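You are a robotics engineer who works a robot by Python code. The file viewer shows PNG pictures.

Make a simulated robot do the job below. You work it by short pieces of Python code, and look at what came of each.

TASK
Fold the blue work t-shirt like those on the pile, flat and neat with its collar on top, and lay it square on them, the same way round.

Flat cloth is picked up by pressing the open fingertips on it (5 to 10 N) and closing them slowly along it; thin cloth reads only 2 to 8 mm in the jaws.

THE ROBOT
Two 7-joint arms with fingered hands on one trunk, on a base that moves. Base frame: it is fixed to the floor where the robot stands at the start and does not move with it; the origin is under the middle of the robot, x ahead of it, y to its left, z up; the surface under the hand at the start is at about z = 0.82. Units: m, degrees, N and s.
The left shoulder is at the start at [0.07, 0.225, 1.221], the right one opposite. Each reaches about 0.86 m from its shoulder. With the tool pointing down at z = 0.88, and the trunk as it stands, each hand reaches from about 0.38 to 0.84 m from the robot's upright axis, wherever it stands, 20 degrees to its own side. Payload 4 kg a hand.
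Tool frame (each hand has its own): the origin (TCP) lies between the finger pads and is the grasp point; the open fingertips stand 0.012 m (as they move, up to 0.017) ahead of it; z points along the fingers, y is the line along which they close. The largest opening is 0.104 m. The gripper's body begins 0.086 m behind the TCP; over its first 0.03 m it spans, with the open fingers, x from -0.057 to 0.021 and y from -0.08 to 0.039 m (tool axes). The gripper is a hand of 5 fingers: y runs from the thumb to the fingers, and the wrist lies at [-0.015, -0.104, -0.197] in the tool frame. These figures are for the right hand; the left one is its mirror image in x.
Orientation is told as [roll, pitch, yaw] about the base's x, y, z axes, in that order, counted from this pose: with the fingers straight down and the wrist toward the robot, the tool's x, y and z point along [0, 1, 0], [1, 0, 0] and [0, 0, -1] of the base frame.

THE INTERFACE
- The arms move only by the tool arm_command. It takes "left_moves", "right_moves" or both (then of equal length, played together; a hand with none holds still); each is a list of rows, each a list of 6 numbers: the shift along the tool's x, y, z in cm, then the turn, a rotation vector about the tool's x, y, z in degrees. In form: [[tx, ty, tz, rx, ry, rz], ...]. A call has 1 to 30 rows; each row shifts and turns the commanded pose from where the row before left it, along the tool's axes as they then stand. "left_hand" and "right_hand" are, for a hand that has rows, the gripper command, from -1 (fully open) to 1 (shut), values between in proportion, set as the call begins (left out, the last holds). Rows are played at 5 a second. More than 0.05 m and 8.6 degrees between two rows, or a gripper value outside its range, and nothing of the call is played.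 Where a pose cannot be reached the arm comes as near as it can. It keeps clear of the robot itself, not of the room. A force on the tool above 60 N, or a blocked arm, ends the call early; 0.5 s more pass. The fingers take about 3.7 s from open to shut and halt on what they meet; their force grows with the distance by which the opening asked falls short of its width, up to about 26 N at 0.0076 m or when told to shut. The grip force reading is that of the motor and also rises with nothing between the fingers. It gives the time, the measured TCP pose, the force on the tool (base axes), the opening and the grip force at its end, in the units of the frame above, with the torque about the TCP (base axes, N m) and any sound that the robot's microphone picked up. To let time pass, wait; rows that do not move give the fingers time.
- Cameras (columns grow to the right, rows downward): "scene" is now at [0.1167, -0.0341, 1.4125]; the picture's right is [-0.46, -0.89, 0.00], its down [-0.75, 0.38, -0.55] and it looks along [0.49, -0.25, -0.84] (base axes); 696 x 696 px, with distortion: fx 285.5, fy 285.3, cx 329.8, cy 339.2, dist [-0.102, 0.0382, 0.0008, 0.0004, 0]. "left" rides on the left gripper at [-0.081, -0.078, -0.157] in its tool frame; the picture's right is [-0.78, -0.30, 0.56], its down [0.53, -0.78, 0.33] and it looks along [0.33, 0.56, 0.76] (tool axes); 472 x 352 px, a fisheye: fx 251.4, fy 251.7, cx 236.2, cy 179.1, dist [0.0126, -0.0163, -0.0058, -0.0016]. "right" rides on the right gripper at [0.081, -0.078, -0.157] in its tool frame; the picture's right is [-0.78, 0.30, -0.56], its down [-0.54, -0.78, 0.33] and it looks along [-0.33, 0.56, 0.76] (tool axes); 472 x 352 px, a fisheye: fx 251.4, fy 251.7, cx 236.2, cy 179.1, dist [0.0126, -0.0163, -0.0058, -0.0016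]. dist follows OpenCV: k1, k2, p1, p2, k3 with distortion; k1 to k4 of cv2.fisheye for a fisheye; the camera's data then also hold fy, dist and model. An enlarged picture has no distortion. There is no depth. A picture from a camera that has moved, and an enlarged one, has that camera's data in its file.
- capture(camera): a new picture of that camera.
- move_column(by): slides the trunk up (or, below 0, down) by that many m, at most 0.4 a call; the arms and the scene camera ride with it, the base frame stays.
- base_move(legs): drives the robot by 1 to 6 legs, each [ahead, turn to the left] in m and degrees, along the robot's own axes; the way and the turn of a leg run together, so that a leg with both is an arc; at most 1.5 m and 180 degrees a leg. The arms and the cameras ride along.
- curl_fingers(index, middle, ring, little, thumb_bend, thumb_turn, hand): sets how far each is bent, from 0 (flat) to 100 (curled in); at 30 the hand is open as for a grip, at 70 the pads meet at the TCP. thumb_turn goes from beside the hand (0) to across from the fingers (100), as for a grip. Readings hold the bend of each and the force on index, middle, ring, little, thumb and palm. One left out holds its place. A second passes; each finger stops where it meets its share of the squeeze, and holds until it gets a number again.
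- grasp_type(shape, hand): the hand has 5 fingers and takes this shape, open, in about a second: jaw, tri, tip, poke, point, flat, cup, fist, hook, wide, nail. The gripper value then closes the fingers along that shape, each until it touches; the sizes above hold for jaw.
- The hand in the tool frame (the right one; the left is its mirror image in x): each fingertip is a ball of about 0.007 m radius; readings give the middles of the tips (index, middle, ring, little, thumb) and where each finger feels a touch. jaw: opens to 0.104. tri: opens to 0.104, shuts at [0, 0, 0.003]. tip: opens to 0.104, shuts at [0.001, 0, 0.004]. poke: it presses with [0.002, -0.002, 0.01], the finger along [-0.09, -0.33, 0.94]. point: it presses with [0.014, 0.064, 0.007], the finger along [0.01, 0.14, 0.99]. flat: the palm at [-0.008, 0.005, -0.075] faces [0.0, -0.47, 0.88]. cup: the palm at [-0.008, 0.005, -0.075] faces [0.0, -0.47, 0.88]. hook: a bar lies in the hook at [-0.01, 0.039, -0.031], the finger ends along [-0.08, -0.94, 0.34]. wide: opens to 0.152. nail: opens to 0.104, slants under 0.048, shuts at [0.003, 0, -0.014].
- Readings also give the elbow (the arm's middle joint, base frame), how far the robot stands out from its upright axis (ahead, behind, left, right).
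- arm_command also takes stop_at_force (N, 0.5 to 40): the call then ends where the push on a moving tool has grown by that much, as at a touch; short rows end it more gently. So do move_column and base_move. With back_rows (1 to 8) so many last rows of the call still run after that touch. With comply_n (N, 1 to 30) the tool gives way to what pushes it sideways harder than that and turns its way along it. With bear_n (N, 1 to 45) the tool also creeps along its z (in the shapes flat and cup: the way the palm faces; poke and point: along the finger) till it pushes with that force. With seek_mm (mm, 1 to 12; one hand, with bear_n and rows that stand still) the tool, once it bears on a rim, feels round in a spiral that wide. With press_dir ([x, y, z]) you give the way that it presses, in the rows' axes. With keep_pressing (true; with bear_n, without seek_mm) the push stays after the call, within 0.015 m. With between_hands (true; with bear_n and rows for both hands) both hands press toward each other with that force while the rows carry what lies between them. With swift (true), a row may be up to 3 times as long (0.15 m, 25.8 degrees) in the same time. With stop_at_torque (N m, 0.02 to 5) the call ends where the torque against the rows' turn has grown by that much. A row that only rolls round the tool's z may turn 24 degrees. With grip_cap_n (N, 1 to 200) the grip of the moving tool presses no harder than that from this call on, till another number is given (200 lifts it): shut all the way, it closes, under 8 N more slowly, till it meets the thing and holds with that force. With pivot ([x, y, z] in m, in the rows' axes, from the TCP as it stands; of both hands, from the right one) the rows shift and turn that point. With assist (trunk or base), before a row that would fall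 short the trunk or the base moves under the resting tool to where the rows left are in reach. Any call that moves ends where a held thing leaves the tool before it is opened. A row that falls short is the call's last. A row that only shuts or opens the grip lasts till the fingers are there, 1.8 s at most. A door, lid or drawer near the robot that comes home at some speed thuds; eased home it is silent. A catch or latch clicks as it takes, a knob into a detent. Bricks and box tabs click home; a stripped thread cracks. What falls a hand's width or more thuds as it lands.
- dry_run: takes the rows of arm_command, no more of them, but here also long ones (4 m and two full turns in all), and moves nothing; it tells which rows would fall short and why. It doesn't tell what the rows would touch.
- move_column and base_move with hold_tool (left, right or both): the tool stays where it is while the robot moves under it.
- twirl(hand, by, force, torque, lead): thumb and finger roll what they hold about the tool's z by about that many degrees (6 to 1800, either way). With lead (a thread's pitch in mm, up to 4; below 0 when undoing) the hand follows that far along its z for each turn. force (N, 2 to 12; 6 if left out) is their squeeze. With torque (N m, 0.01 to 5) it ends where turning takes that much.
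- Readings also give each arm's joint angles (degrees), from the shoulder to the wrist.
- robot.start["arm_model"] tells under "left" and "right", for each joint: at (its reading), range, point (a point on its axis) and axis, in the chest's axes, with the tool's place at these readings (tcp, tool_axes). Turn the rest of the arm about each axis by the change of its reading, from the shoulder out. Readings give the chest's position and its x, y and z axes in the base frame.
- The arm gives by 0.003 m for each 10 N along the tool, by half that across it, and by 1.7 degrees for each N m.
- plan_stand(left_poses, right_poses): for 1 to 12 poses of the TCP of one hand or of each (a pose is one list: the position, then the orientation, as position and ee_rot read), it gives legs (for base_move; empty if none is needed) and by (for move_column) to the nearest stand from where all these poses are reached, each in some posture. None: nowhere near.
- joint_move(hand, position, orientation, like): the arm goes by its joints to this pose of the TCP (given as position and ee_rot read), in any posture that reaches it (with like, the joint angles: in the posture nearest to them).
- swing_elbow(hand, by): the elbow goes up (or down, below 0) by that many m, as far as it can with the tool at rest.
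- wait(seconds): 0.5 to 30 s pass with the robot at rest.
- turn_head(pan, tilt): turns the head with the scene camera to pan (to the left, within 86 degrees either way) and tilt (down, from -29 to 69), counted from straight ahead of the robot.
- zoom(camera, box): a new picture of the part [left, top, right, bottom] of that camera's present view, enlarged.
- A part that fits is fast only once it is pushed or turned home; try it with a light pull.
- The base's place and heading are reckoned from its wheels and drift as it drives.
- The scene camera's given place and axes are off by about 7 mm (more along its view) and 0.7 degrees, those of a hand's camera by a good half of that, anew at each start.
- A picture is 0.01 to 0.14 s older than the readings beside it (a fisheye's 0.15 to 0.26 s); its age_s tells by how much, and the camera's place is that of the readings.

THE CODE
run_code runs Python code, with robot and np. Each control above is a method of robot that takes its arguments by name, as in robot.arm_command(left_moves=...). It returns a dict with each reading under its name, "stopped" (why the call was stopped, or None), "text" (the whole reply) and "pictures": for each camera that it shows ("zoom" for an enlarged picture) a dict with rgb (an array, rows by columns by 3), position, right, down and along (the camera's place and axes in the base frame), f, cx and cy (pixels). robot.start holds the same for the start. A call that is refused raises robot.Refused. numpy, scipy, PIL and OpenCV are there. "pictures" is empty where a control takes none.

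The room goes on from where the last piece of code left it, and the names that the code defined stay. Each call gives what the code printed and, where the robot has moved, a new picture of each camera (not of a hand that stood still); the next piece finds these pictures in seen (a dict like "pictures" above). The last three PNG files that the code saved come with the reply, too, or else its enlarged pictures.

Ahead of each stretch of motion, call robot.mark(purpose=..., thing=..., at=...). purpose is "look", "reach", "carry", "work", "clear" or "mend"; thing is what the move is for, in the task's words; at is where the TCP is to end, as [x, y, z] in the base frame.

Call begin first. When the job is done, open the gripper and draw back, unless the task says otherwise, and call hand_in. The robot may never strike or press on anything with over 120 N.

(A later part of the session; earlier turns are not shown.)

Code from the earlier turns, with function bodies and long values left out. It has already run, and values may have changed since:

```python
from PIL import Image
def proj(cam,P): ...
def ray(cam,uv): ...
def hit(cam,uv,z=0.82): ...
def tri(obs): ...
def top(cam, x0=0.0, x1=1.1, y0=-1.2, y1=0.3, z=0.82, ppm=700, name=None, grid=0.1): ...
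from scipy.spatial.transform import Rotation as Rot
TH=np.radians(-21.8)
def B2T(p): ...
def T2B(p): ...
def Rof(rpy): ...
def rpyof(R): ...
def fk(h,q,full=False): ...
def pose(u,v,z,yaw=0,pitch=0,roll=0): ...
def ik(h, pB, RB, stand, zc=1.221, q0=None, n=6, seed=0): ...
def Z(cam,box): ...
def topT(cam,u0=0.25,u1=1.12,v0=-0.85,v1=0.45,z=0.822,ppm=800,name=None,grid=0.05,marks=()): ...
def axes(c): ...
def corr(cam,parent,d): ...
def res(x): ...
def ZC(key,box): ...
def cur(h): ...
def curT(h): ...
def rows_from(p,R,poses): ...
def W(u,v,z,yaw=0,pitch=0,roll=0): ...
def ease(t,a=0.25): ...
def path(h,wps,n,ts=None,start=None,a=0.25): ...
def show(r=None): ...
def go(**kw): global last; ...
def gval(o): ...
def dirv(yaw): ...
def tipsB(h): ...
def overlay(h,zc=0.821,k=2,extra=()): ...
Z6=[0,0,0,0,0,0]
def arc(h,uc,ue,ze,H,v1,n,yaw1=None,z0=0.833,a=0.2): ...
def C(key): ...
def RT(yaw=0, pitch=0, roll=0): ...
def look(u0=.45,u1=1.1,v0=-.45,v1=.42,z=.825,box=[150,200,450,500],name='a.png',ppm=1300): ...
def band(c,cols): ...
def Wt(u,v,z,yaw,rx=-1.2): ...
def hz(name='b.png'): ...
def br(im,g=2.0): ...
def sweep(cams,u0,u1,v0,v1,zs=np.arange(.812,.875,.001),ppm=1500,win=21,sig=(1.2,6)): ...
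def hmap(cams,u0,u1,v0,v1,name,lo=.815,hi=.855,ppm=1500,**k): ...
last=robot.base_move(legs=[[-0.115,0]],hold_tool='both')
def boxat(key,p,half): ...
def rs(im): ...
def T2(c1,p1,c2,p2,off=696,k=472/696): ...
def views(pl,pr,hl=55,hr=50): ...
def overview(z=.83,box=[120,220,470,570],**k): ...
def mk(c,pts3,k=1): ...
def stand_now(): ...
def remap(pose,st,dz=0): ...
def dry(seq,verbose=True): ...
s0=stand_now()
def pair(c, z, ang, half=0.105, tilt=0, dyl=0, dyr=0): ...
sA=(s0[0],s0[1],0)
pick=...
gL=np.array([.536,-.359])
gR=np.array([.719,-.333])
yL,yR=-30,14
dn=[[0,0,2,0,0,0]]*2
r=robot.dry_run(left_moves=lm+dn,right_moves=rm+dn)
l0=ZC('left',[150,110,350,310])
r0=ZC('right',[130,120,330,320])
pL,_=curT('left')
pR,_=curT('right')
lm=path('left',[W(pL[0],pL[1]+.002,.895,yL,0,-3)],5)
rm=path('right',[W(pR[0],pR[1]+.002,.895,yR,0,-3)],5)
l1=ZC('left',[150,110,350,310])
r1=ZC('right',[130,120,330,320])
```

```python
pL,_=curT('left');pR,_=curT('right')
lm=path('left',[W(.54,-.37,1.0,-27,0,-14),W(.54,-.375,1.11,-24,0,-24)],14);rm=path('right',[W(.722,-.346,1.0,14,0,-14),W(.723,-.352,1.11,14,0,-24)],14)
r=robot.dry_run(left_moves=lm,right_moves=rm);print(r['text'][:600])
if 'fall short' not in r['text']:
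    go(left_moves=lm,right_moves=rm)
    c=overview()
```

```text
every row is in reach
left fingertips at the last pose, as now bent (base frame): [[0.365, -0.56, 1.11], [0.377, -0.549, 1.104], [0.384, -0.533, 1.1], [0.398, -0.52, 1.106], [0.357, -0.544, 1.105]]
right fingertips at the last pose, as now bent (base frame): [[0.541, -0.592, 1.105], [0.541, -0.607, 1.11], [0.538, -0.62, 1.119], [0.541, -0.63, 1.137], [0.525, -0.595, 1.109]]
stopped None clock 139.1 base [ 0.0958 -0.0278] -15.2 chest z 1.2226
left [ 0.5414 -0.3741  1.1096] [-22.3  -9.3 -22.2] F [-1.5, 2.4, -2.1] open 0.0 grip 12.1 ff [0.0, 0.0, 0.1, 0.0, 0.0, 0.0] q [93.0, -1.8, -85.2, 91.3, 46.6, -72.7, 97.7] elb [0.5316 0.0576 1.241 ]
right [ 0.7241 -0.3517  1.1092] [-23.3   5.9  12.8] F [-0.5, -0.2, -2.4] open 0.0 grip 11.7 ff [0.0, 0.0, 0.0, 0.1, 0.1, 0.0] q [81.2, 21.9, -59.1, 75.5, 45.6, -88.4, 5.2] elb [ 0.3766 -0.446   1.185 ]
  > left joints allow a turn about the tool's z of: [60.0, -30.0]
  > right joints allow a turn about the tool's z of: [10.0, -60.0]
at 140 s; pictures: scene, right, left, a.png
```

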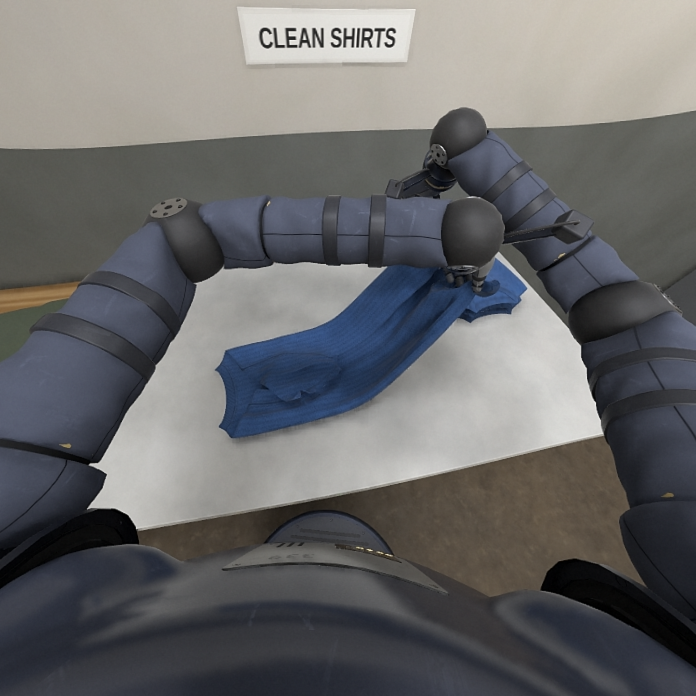

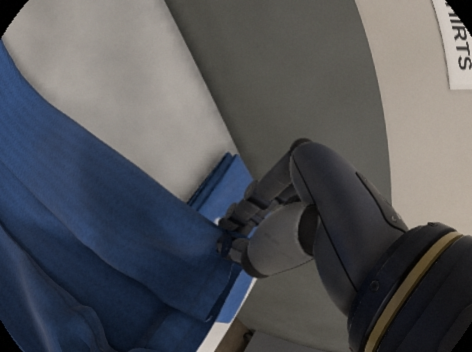

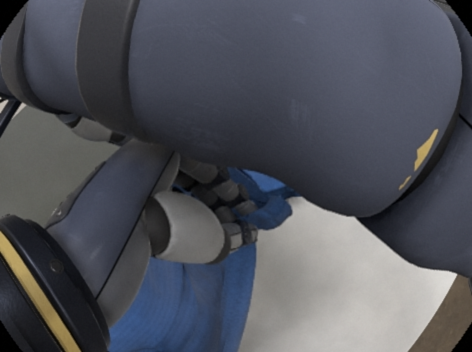

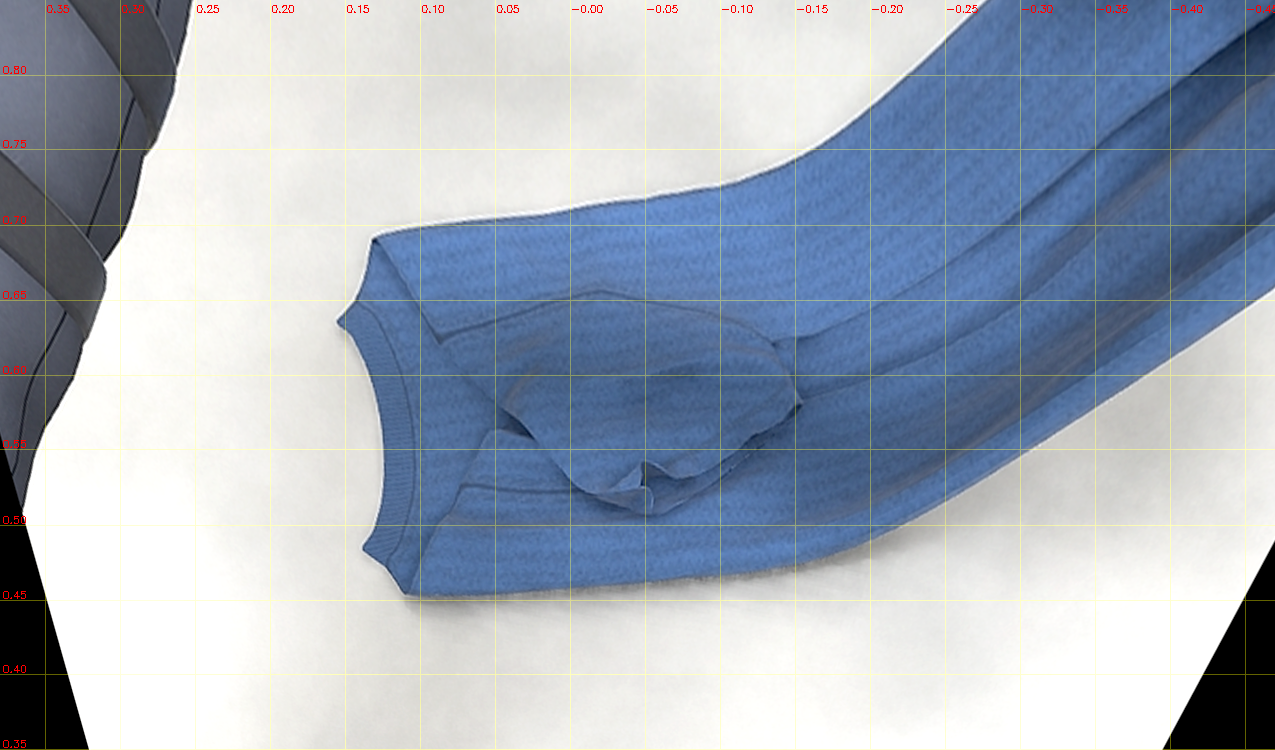

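```python
s0=stand_now()
def hem(v,z,ro,yl=-20,yr=14,half=.091,du=0):
    uc=0.574-(v-0.093)*np.tan(np.radians(5.3))+du;d=dirv(5.5)
    return (W(uc-half*d[0],v-half*d[1],z,yl,0,ro),W(uc+half*d[0],v+half*d[1],z,yr,0,ro))
for hd in (8,15,22):
  for ro in (-40,-55):
    s1=(s0[0],s0[1],hd)
    seq=[hem(-.26,1.125,-30)+(s0,),hem(-.15,1.11,-36)+(s0,),hem(-.15,1.11,-36)+((s0[0],s0[1],0),),hem(-.15,1.11,-36)+(s1,),hem(-.03,1.04,(ro-36)/2)+(s1,),hem(.05,.95,ro)+(s1,),hem(.095,.875,ro)+(s1,)]
    print(hd,ro,dry(seq))
```

```text
8 -40 every row is in reach
8 -55 right hand would fall short: row 7 (row 7: the arm would meet the robot's body; short by 0.049 m and 0.0 degrees; no clear posture reaches the last pose from here; it does with the tool turned by [6.0, -12.0, 6.0] degrees about the base axes; with assist the robot looks for a place from which the rows are in reach)
15 -40 every row is in reach
15 -55 every row is in reach
22 -40 every row is in reach
22 -55 every row is in reach
at 140 s; pictures: scene
```

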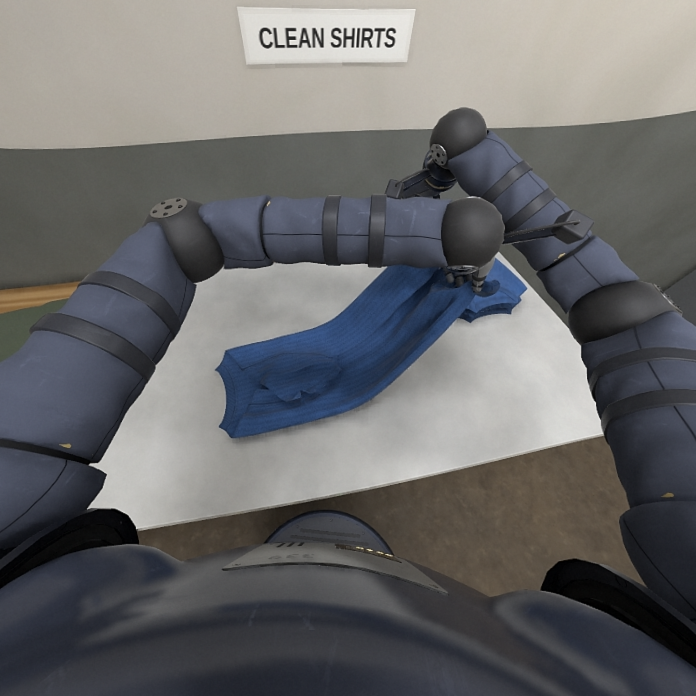

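```python
def both(wps,n,ts=None,a=.22):
    return path('left',[w[0] for w in wps],n,ts=ts,a=a),path('right',[w[1] for w in wps],n,ts=ts,a=a)
lm,rm=both([hem(-.26,1.118,-30,yl=-22,du=.008),hem(-.15,1.10,-36)],11,ts=[.5,1])
r=robot.dry_run(left_moves=lm,right_moves=rm);print(r['text'][:200])
assert 'fall short' not in r['text']
go(left_moves=lm,right_moves=rm)
last=robot.base_move(legs=[[0,30]],hold_tool='both');show()
last=robot.turn_head(pan=-12,tilt=56)
c=overview(box=[150,200,520,570])
```

```text
every row is in reach
left fingertips at the last pose, as now bent (base frame): [[0.413, -0.347, 1.101], [0.423, -0.336, 1.093], [0.428, -0.321, 1.085], [0.442, -0.306, 1.087], [0.403, -0.333, 1.095
stopped None clock 142.6 base [ 0.0958 -0.0278] -15.2 chest z 1.2227
left [ 0.5047 -0.1585  1.0996] [-34.5 -11.8 -16.4] F [-0.5, 1.7, -1.1] open 0.0 grip 11.8 ff [0.1, 0.1, 0.0, 0.1, 0.0, 0.1] q [84.7, 37.9, -83.3, 140.0, 34.5, -74.8, 114.3] elb [0.5333 0.2822 1.2   ]
right [ 0.6868 -0.1415  1.1006] [-35.    8.2  11.4] F [0.1, -0.3, -2.4] open 0.0 grip 11.9 ff [0.0, 0.0, 0.0, 0.0, 0.1, 0.1] q [86.6, -2.5, -74.3, 76.1, 38.6, -102.6, 25.6] elb [ 0.4306 -0.3146  1.209 ]
  > left joints allow a turn about the tool's z of: [110.0, -70.0]
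  > right joints allow a turn about the tool's z of: [30.0, -80.0]
stopped None clock 148.1 base [ 0.0975 -0.025 ] 14.9 chest z 1.2205
left [ 0.5054 -0.1581  1.0998] [-34.3 -11.7 -15.9] F [-1.2, 1.5, -0.7] open 0.0 grip 12.1 ff [0.0, 0.0, 0.1, 0.1, 0.0, 0.1] q [86.8, 5.6, -85.7, 116.5, 41.0, -58.5, 100.6] elb [0.4214 0.3064 1.203 ]
right [ 0.6872 -0.1402  1.1   ] [-35.1   8.1  11.9] F [-1.9, 1.9, -2.5] open 0.0 grip 12.1 ff [0.0, 0.0, 0.0, 0.0, 0.0, 0.1] q [86.5, 41.0, -74.3, 108.2, 47.5, -115.2, 40.5] elb [ 0.5266 -0.3526  1.21  ]
at 149 s; pictures: scene, right, left, a.png
```

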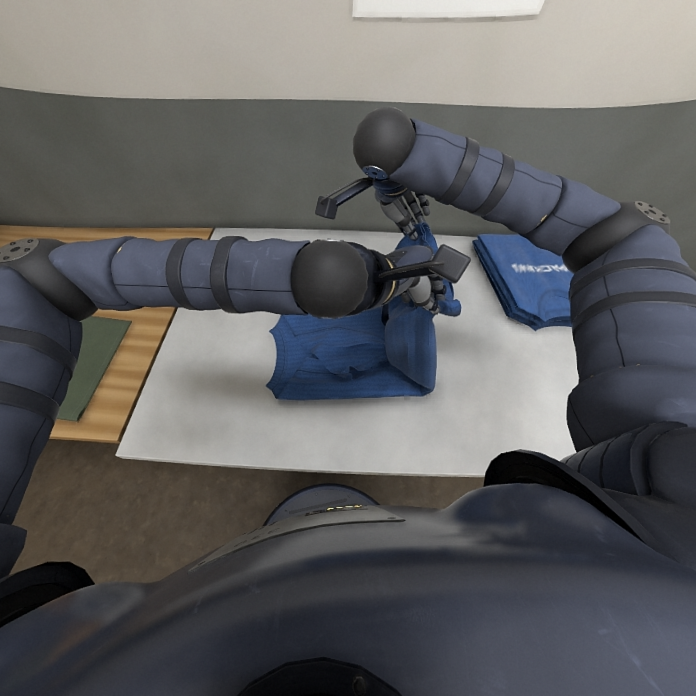

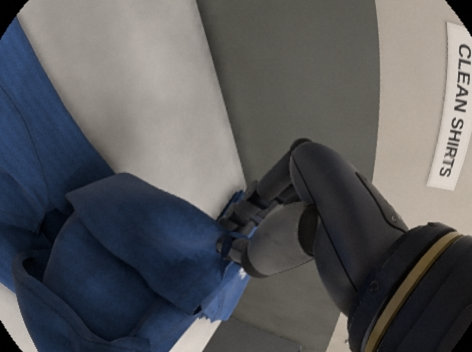

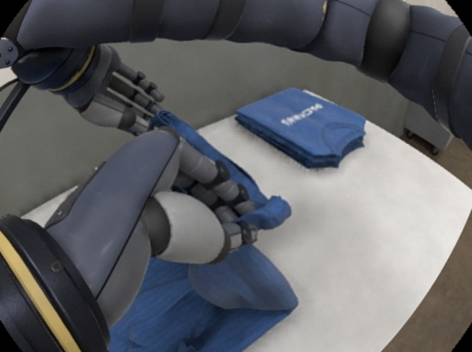

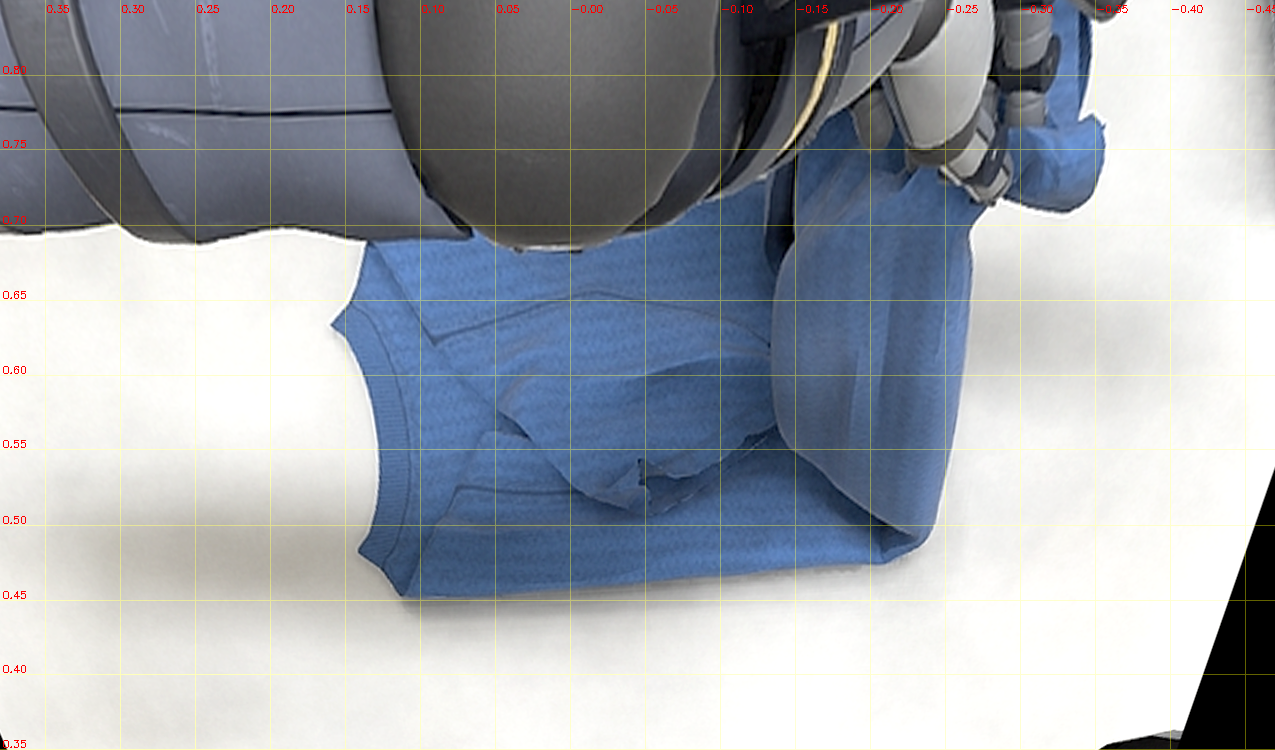

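```python
a=ZC('scene',[330,230,510,410]);r_=ZC('right',[0,120,232,352]);l=ZC('left',[130,130,352,352])
Image.fromarray(br(np.hstack([a['rgb'],rs(r_['rgb'])]),1.7)).save('b.png');Image.fromarray(br(rs(l['rgb']),1.6)).save('c.png')
```

```text
at 149 s; pictures: b.png, c.png
```

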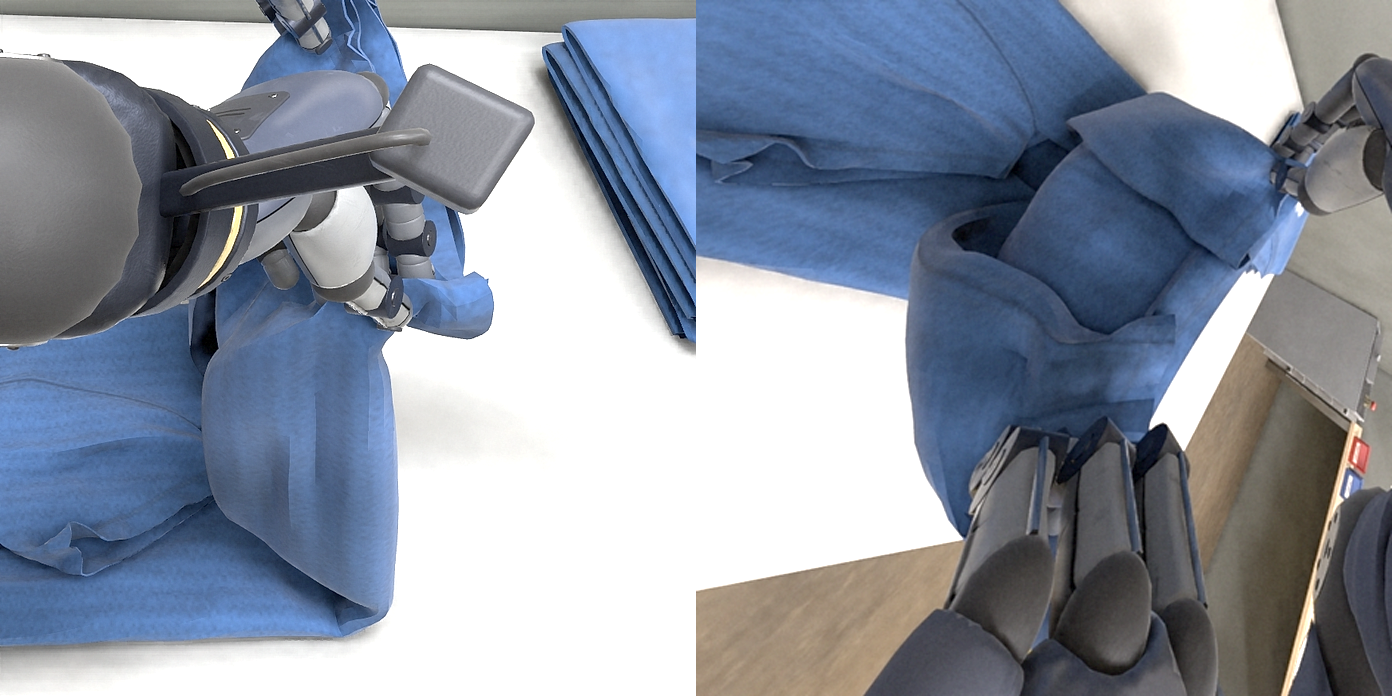

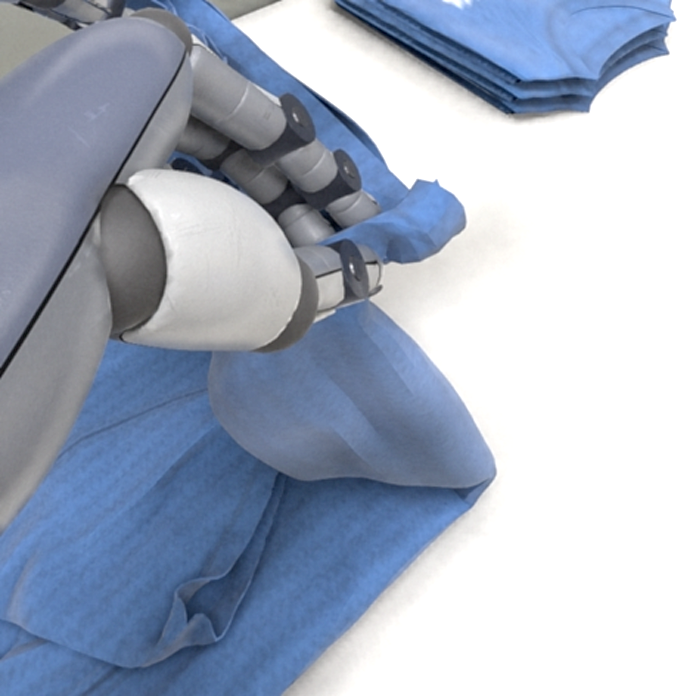

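```python
lm,rm=both([hem(-.075,1.075,-46),hem(-.005,1.01,-54),hem(.045,.925,-60)],14,ts=[.33,.66,1])
r=robot.dry_run(left_moves=lm,right_moves=rm);print(r['text'][:400])
assert 'fall short' not in r['text']
go(left_moves=lm,right_moves=rm)
c=overview(box=[200,230,480,510],v0=-.3,v1=.3,u0=.4,u1=.82,ppm=1800)
r_=ZC('right',[0,60,292,352]);l=ZC('left',[130,60,422,352])
Image.fromarray(br(np.hstack([rs(l['rgb']),rs(r_['rgb'])]),1.6)).save('b.png')
```

```text
every row is in reach
left fingertips at the last pose, as now bent (base frame): [[0.47, -0.158, 0.931], [0.479, -0.152, 0.917], [0.481, -0.141, 0.903], [0.495, -0.127, 0.898], [0.461, -0.147, 0.921]]
right fingertips at the last pose, as now bent (base frame): [[0.64, -0.198, 0.92], [0.641, -0.208, 0.932], [0.642, -0.214, 0.947], [0.648, -0.212, 0.967], [0.625, -0.197, 0.928]]
stopped None clock 152.7 base [ 0.0975 -0.025 ] 14.8 chest z 1.2206
left [0.4882 0.0365 0.9249] [-58.5 -17.2 -10.2] F [-0.6, 3.4, -0.3] open 0.0 grip 11.9 ff [0.0, 0.0, 0.1, 0.0, 0.0, 0.0] q [44.9, 46.9, -84.0, 115.4, 13.0, -2.2, 94.2] elb [0.2126 0.4728 1.052 ]
right [0.6685 0.0539 0.9252] [-59.   12.2   7. ] F [-3.1, 4.0, -2.1] open 0.0 grip 11.7 ff [0.0, 0.1, 0.0, 0.0, 0.0, 0.0] q [78.8, -7.0, -105.0, 58.8, 42.7, -110.9, 47.0] elb [ 0.5138 -0.0864  1.152 ]
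  > left joints allow a turn about the tool's z of: [110.0, -110.0]
  > right joints allow a turn about the tool's z of: [30.0, -90.0]
at 153 s; pictures: scene, right, left, a.png, b.png
```

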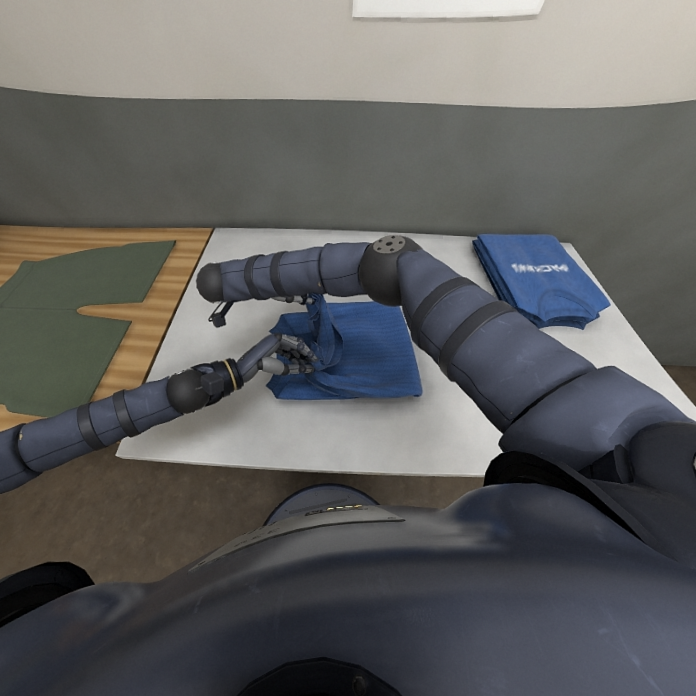

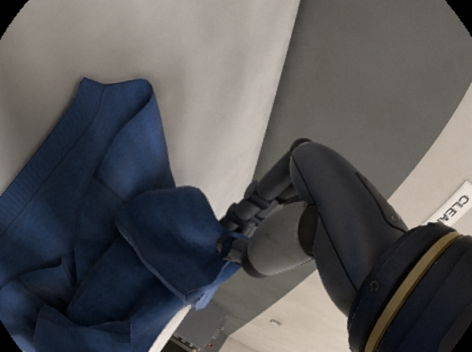

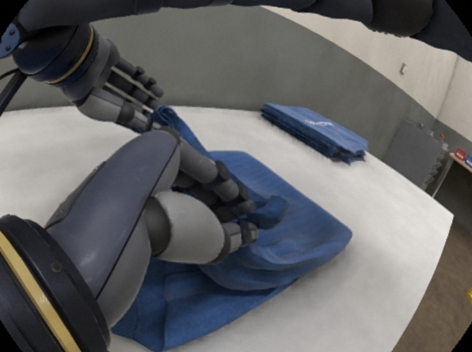

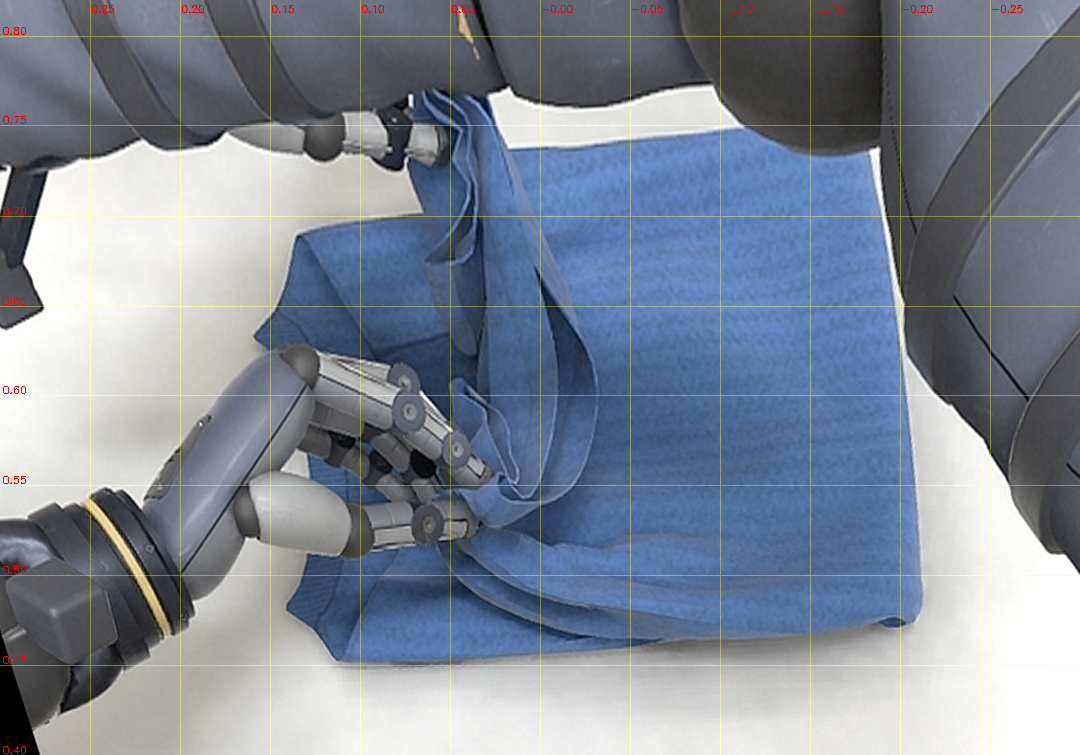

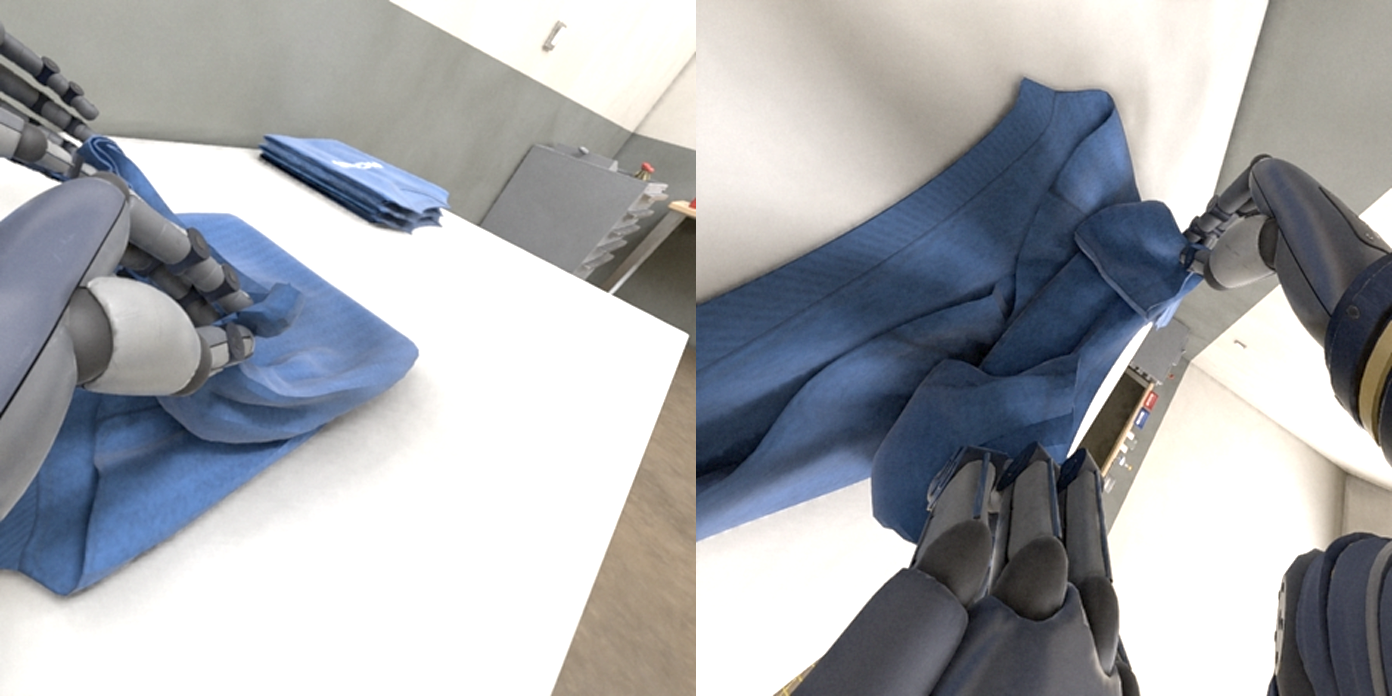

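```python
lm,rm=both([hem(.070,.905,-60,half=.096),hem(.090,.884,-60,half=.100)],7)
r=robot.dry_run(left_moves=lm,right_moves=rm);print(r['text'][:400])
assert 'fall short' not in r['text']
go(left_moves=lm,right_moves=rm)
c=overview(box=[200,230,480,510],v0=-.3,v1=.3,u0=.4,u1=.82,ppm=1800,z=.84)
r_=ZC('right',[0,60,292,352]);l=ZC('left',[130,60,422,352])
Image.fromarray(br(np.hstack([rs(l['rgb']),rs(r_['rgb'])]),1.6)).save('b.png')
```

```text
right hand would fall short: row 7 (row 7: the arm would meet the robot's body; short by 0.004 m and 0.0 degrees; the last pose is in reach with the trunk moved by -0.15 m; with assist the robot looks for a place from which the rows are in reach)
left fingertips at the last pose, as now bent (base frame): [[0.474, -0.113, 0.89], [0.482, -0.107, 0.876], [0.485, -0.094, 0.863], [0.499, -0.081, 0.857
Traceback (most recent call last):
  File "code66", line 4, in <module>
    assert 'fall short' not in r['text']
           ^^^^^^^^^^^^^^^^^^^^^^^^^^^^^
AssertionError
at 153 s; pictures: scene
```

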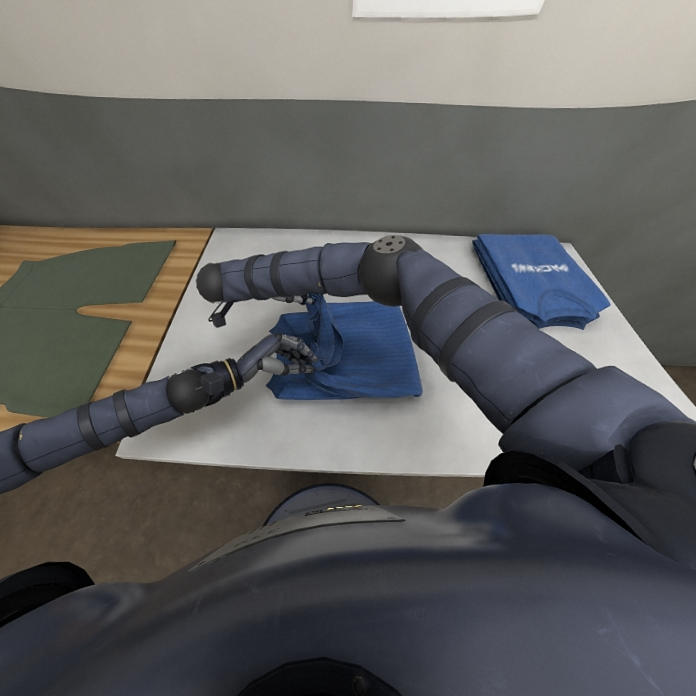

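```python
def hem2(v,z,rl,rr,half,zr=0): return (hem(v,z,rl,half=half)[0],hem(v,z+zr,rr,half=half)[1])
lm,rm=both([hem2(.070,.905,-60,-57,.096),hem2(.088,.884,-60,-53,.100,-.006)],7)
r=robot.dry_run(left_moves=lm,right_moves=rm);print(r['text'][:400])
assert 'fall short' not in r['text']
go(left_moves=lm,right_moves=rm)
c=overview(box=[200,230,480,510],v0=-.3,v1=.3,u0=.4,u1=.82,ppm=1800,z=.84)
r_=ZC('right',[0,60,292,352]);l=ZC('left',[130,60,422,352])
Image.fromarray(br(np.hstack([rs(l['rgb']),rs(r_['rgb'])]),1.6)).save('b.png')
```

```text
every row is in reach
left fingertips at the last pose, as now bent (base frame): [[0.473, -0.114, 0.89], [0.482, -0.108, 0.877], [0.485, -0.096, 0.863], [0.499, -0.083, 0.857], [0.464, -0.103, 0.88]]
right fingertips at the last pose, as now bent (base frame): [[0.66, -0.159, 0.873], [0.662, -0.17, 0.884], [0.662, -0.178, 0.898], [0.668, -0.178, 0.918], [0.646, -0.159, 0.88]]
stopped None clock 154.9 base [ 0.0975 -0.025 ] 14.8 chest z 1.2206
left [0.4747 0.0784 0.8847] [-58.5 -17.2 -10.2] F [-1.6, 2.5, -1.5] open 0.0 grip 12.4 ff [0.0, 0.0, 0.0, 0.1, 0.0, 0.0] q [40.6, 51.5, -84.1, 110.4, 11.6, 7.9, 92.1] elb [0.1822 0.4843 1.054 ]
right [0.6747 0.0975 0.8777] [-52.6  11.2   8.6] F [-0.7, 1.7, -2.2] open 0.0 grip 12.7 ff [0.1, 0.1, 0.0, 0.0, 0.0, 0.1] q [70.7, -14.5, -98.0, 42.9, 32.7, -102.2, 44.6] elb [ 0.4813 -0.0509  1.114 ]
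  > left joints allow a turn about the tool's z of: [130.0, -120.0]
  > right joints allow a turn about the tool's z of: [10.0, -70.0]
at 157 s; pictures: scene, right, left, a.png, b.png
```

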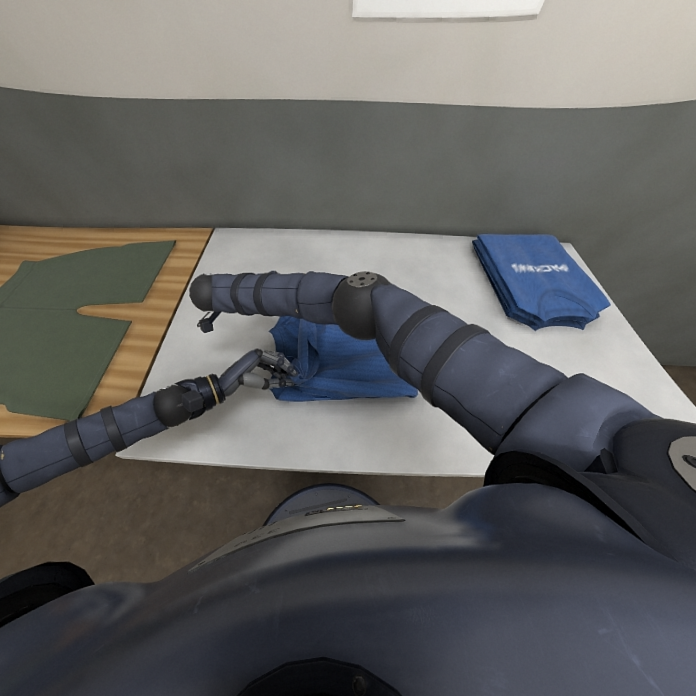

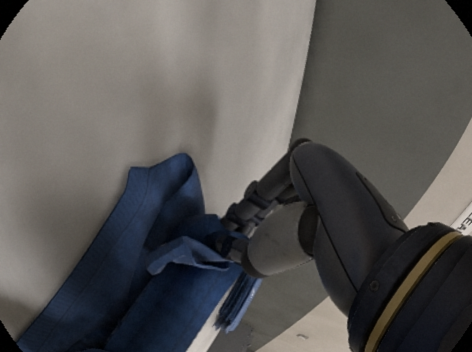

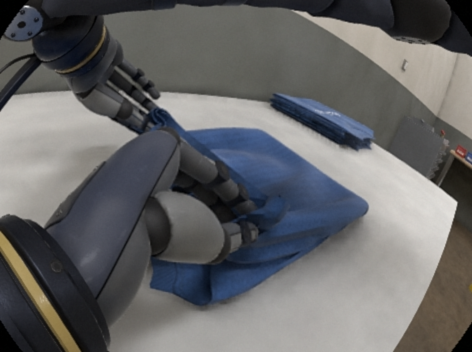

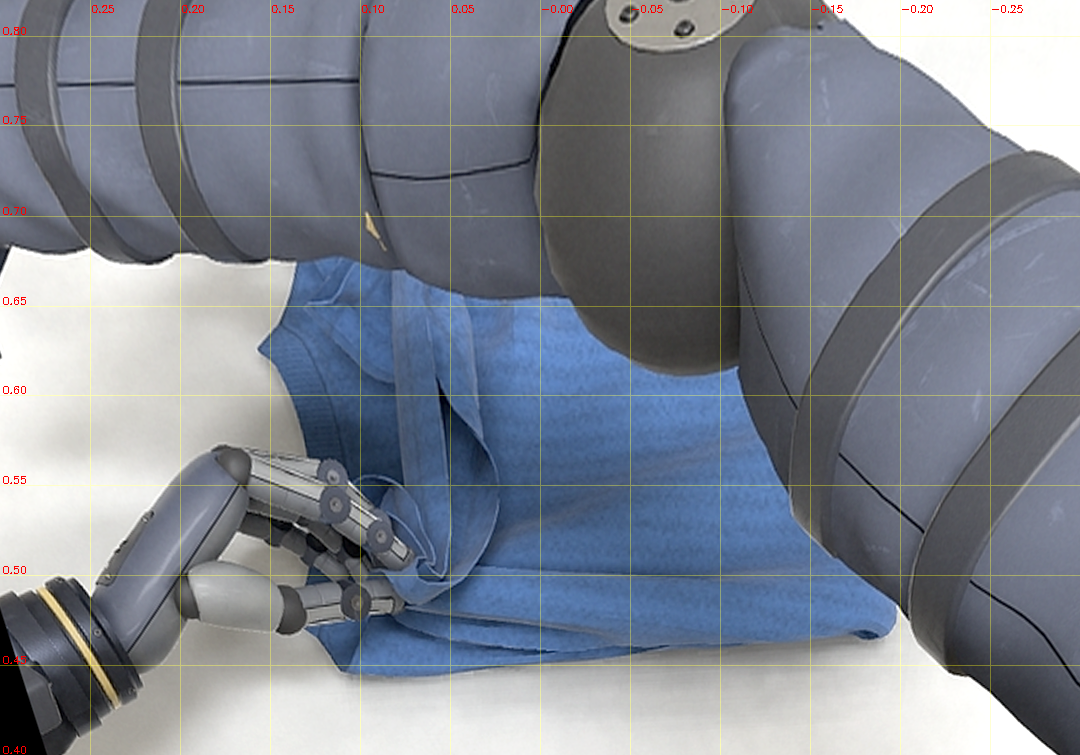

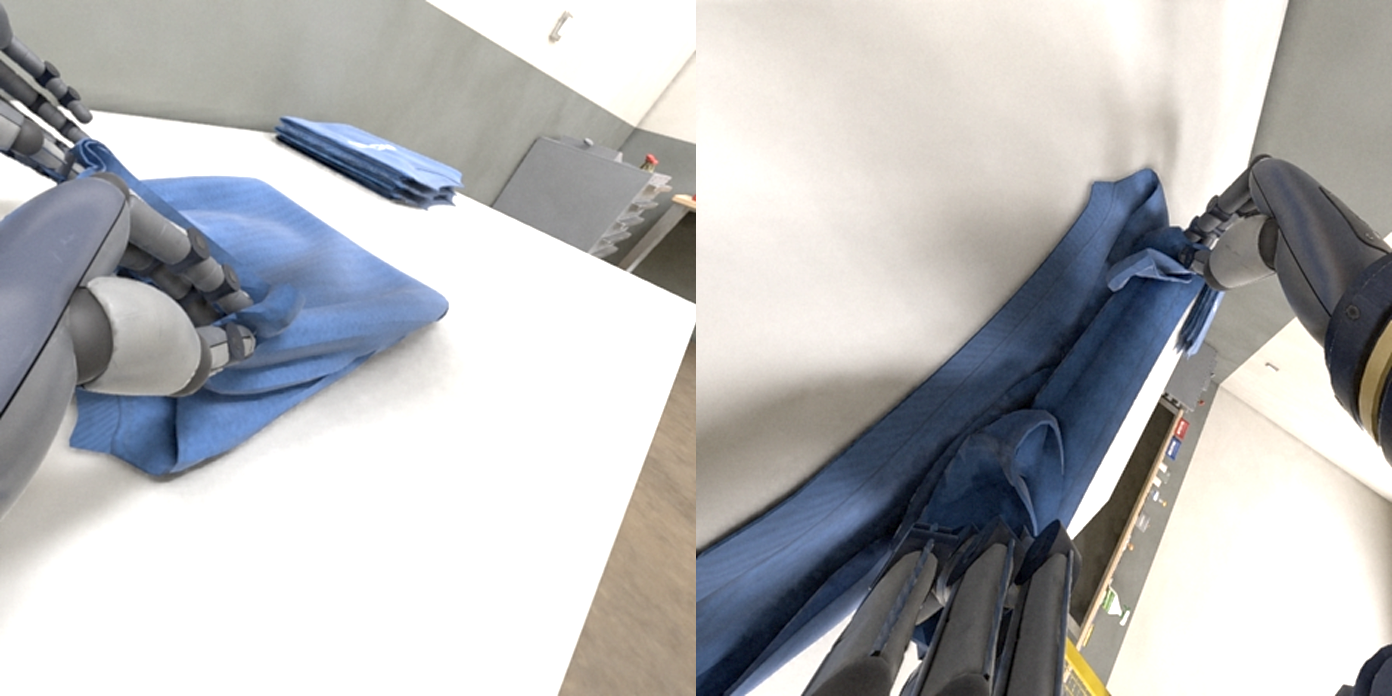

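```python
robot.mark(purpose='clear',thing='blue work t-shirt, hem',at=list(T2B([.69,.13,.94])))
lm,rm=both([hem2(.108,.882,-56,-44,.104,-.008),hem2(.135,.89,-45,-32,.110,-.006),hem2(.135,.945,-15,-10,.112)],13,ts=[.3,.6,1],a=.15)
lm=[Z6]*2+lm;rm=[Z6]*2+rm
r=robot.dry_run(left_moves=lm,right_moves=rm);print(r['text'][:500])
assert 'fall short' not in r['text']
go(left_moves=lm,right_moves=rm,left_hand=gval(.045),right_hand=gval(.045))
c=overview(box=[200,230,480,510],v0=-.3,v1=.3,u0=.4,u1=.82,ppm=1800,z=.84)
r_=ZC('right',[0,60,292,352]);l=ZC('left',[180,60,472,352])
Image.fromarray(br(np.hstack([rs(l['rgb']),rs(r_['rgb'])]),1.6)).save('b.png')
```

```text
every row is in reach
left fingertips at the last pose, as now bent (base frame): [[0.475, -0.067, 0.942], [0.486, -0.055, 0.939], [0.491, -0.037, 0.938], [0.505, -0.025, 0.946], [0.468, -0.051, 0.94]]
right fingertips at the last pose, as now bent (base frame): [[0.685, -0.114, 0.942], [0.685, -0.129, 0.943], [0.682, -0.144, 0.949], [0.683, -0.158, 0.964], [0.67, -0.117, 0.943]]
stopped None clock 161.7 base [ 0.0975 -0.025 ] 14.8 chest z 1.2207
left [0.4586 0.1246 0.9448] [-13.7  -4.9 -19.3] F [-1.1, 0.2, -2.2] open 0.0447 grip 0.1 ff [0.1, 0.0, 0.0, 0.0, 0.1, 0.0] q [99.1, 47.0, -123.1, 136.0, 30.7, -39.9, 87.7] elb [0.2739 0.4919 1.247 ]
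right [0.6812 0.1452 0.945 ] [-9.6  2.2 13.9] F [0.9, -0.8, -2.7] open 0.0449 grip 0.0 ff [0.0, 0.0, 0.0, 0.0, 0.0, 0.0] q [72.7, 7.4, -79.2, 79.2, 35.9, -90.1, 65.5] elb [ 0.5331 -0.167   1.126 ]
  > left joints allow a turn about the tool's z of: [40.0, -110.0]
  > right joints allow a turn about the tool's z of: [70.0, -110.0]
at 162 s; pictures: scene, right, left, a.png, b.png
```

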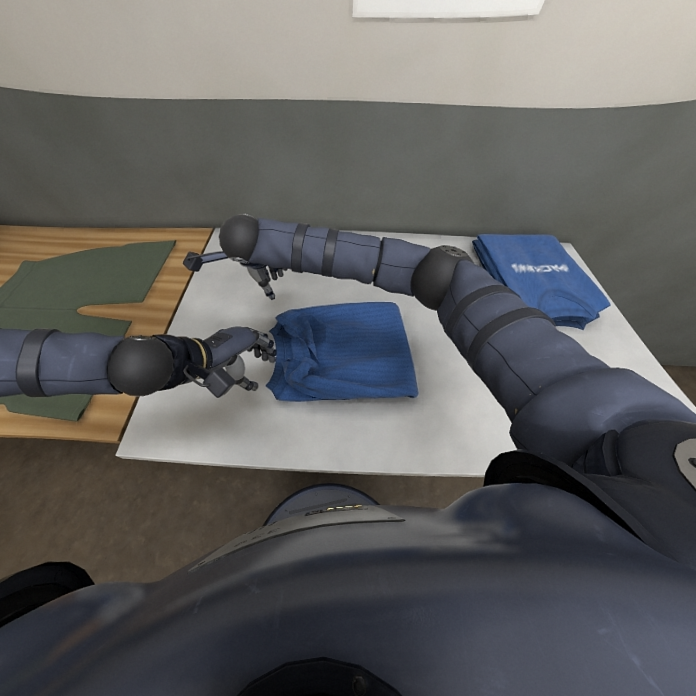

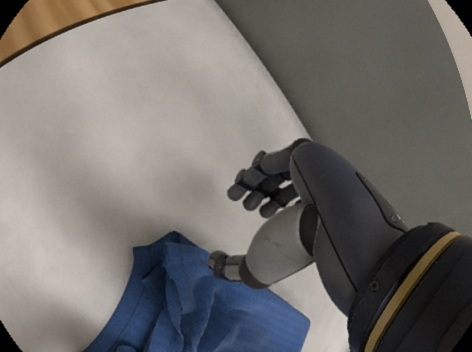

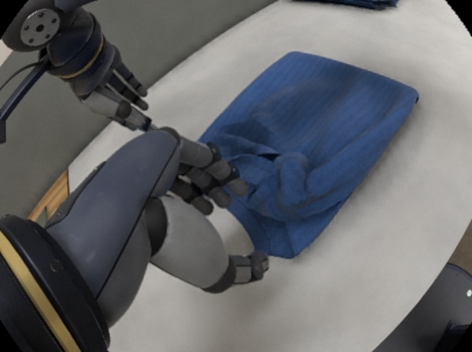

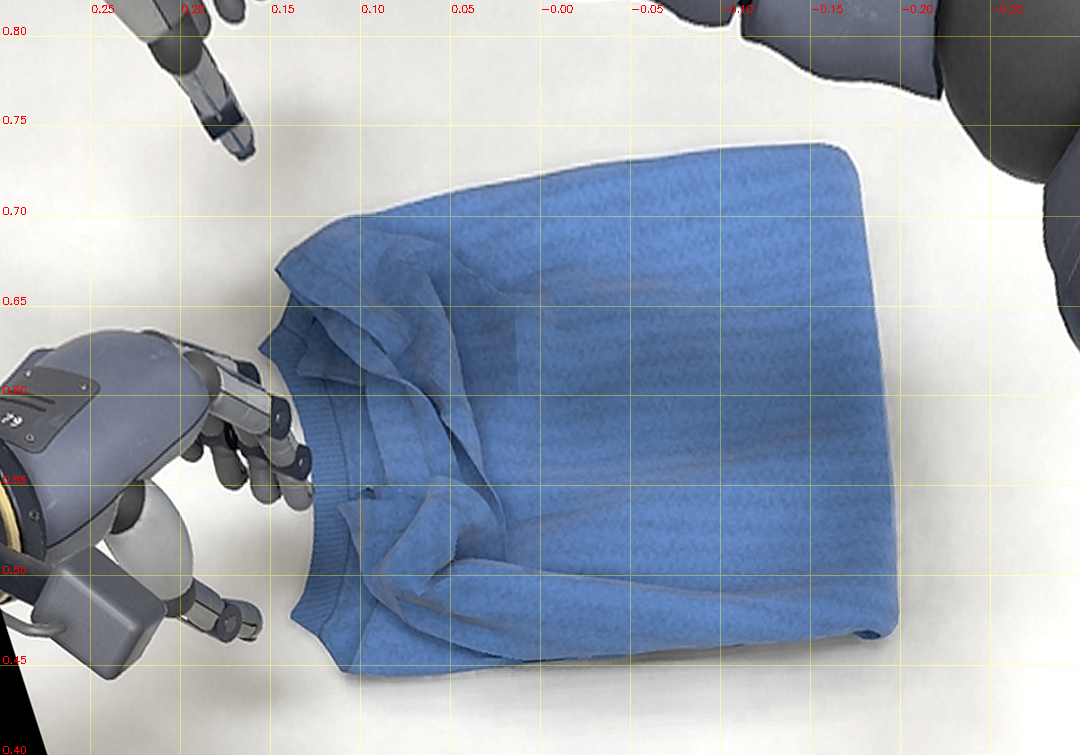

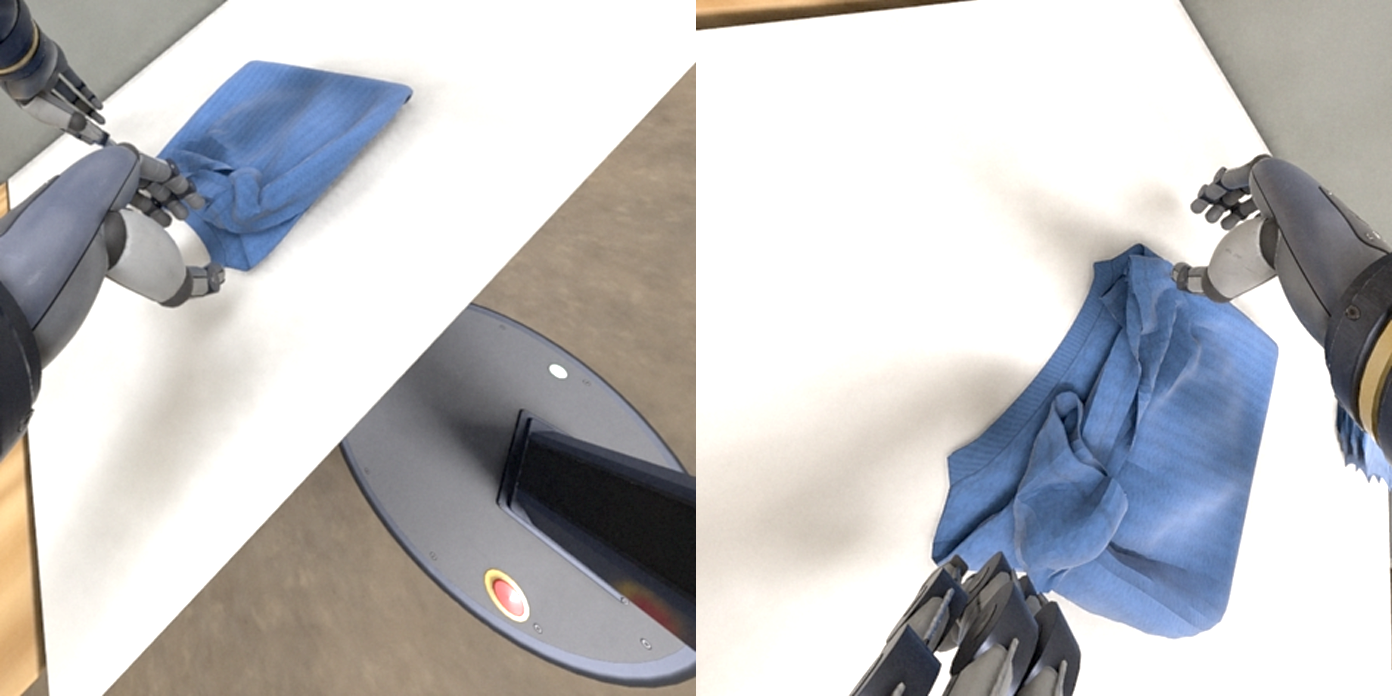

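```python
a=ZC('scene',boxat('scene',[.57,.07,.85],58));r_=ZC('right',[90,205,237,352]);l=ZC('left',[200,110,350,260])
Image.fromarray(br(a['rgb'],1.7)).save('a.png')
Image.fromarray(br(np.hstack([rs(l['rgb']),rs(r_['rgb'])]),1.7)).save('b.png')
_=hmap([a,l],.43,.72,-.04,.17,'c.png',hi=.90,zs=np.arange(.818,.905,.001),ppm=1500)
```

```text
at 162 s; pictures: a.png, b.png, c.png
```

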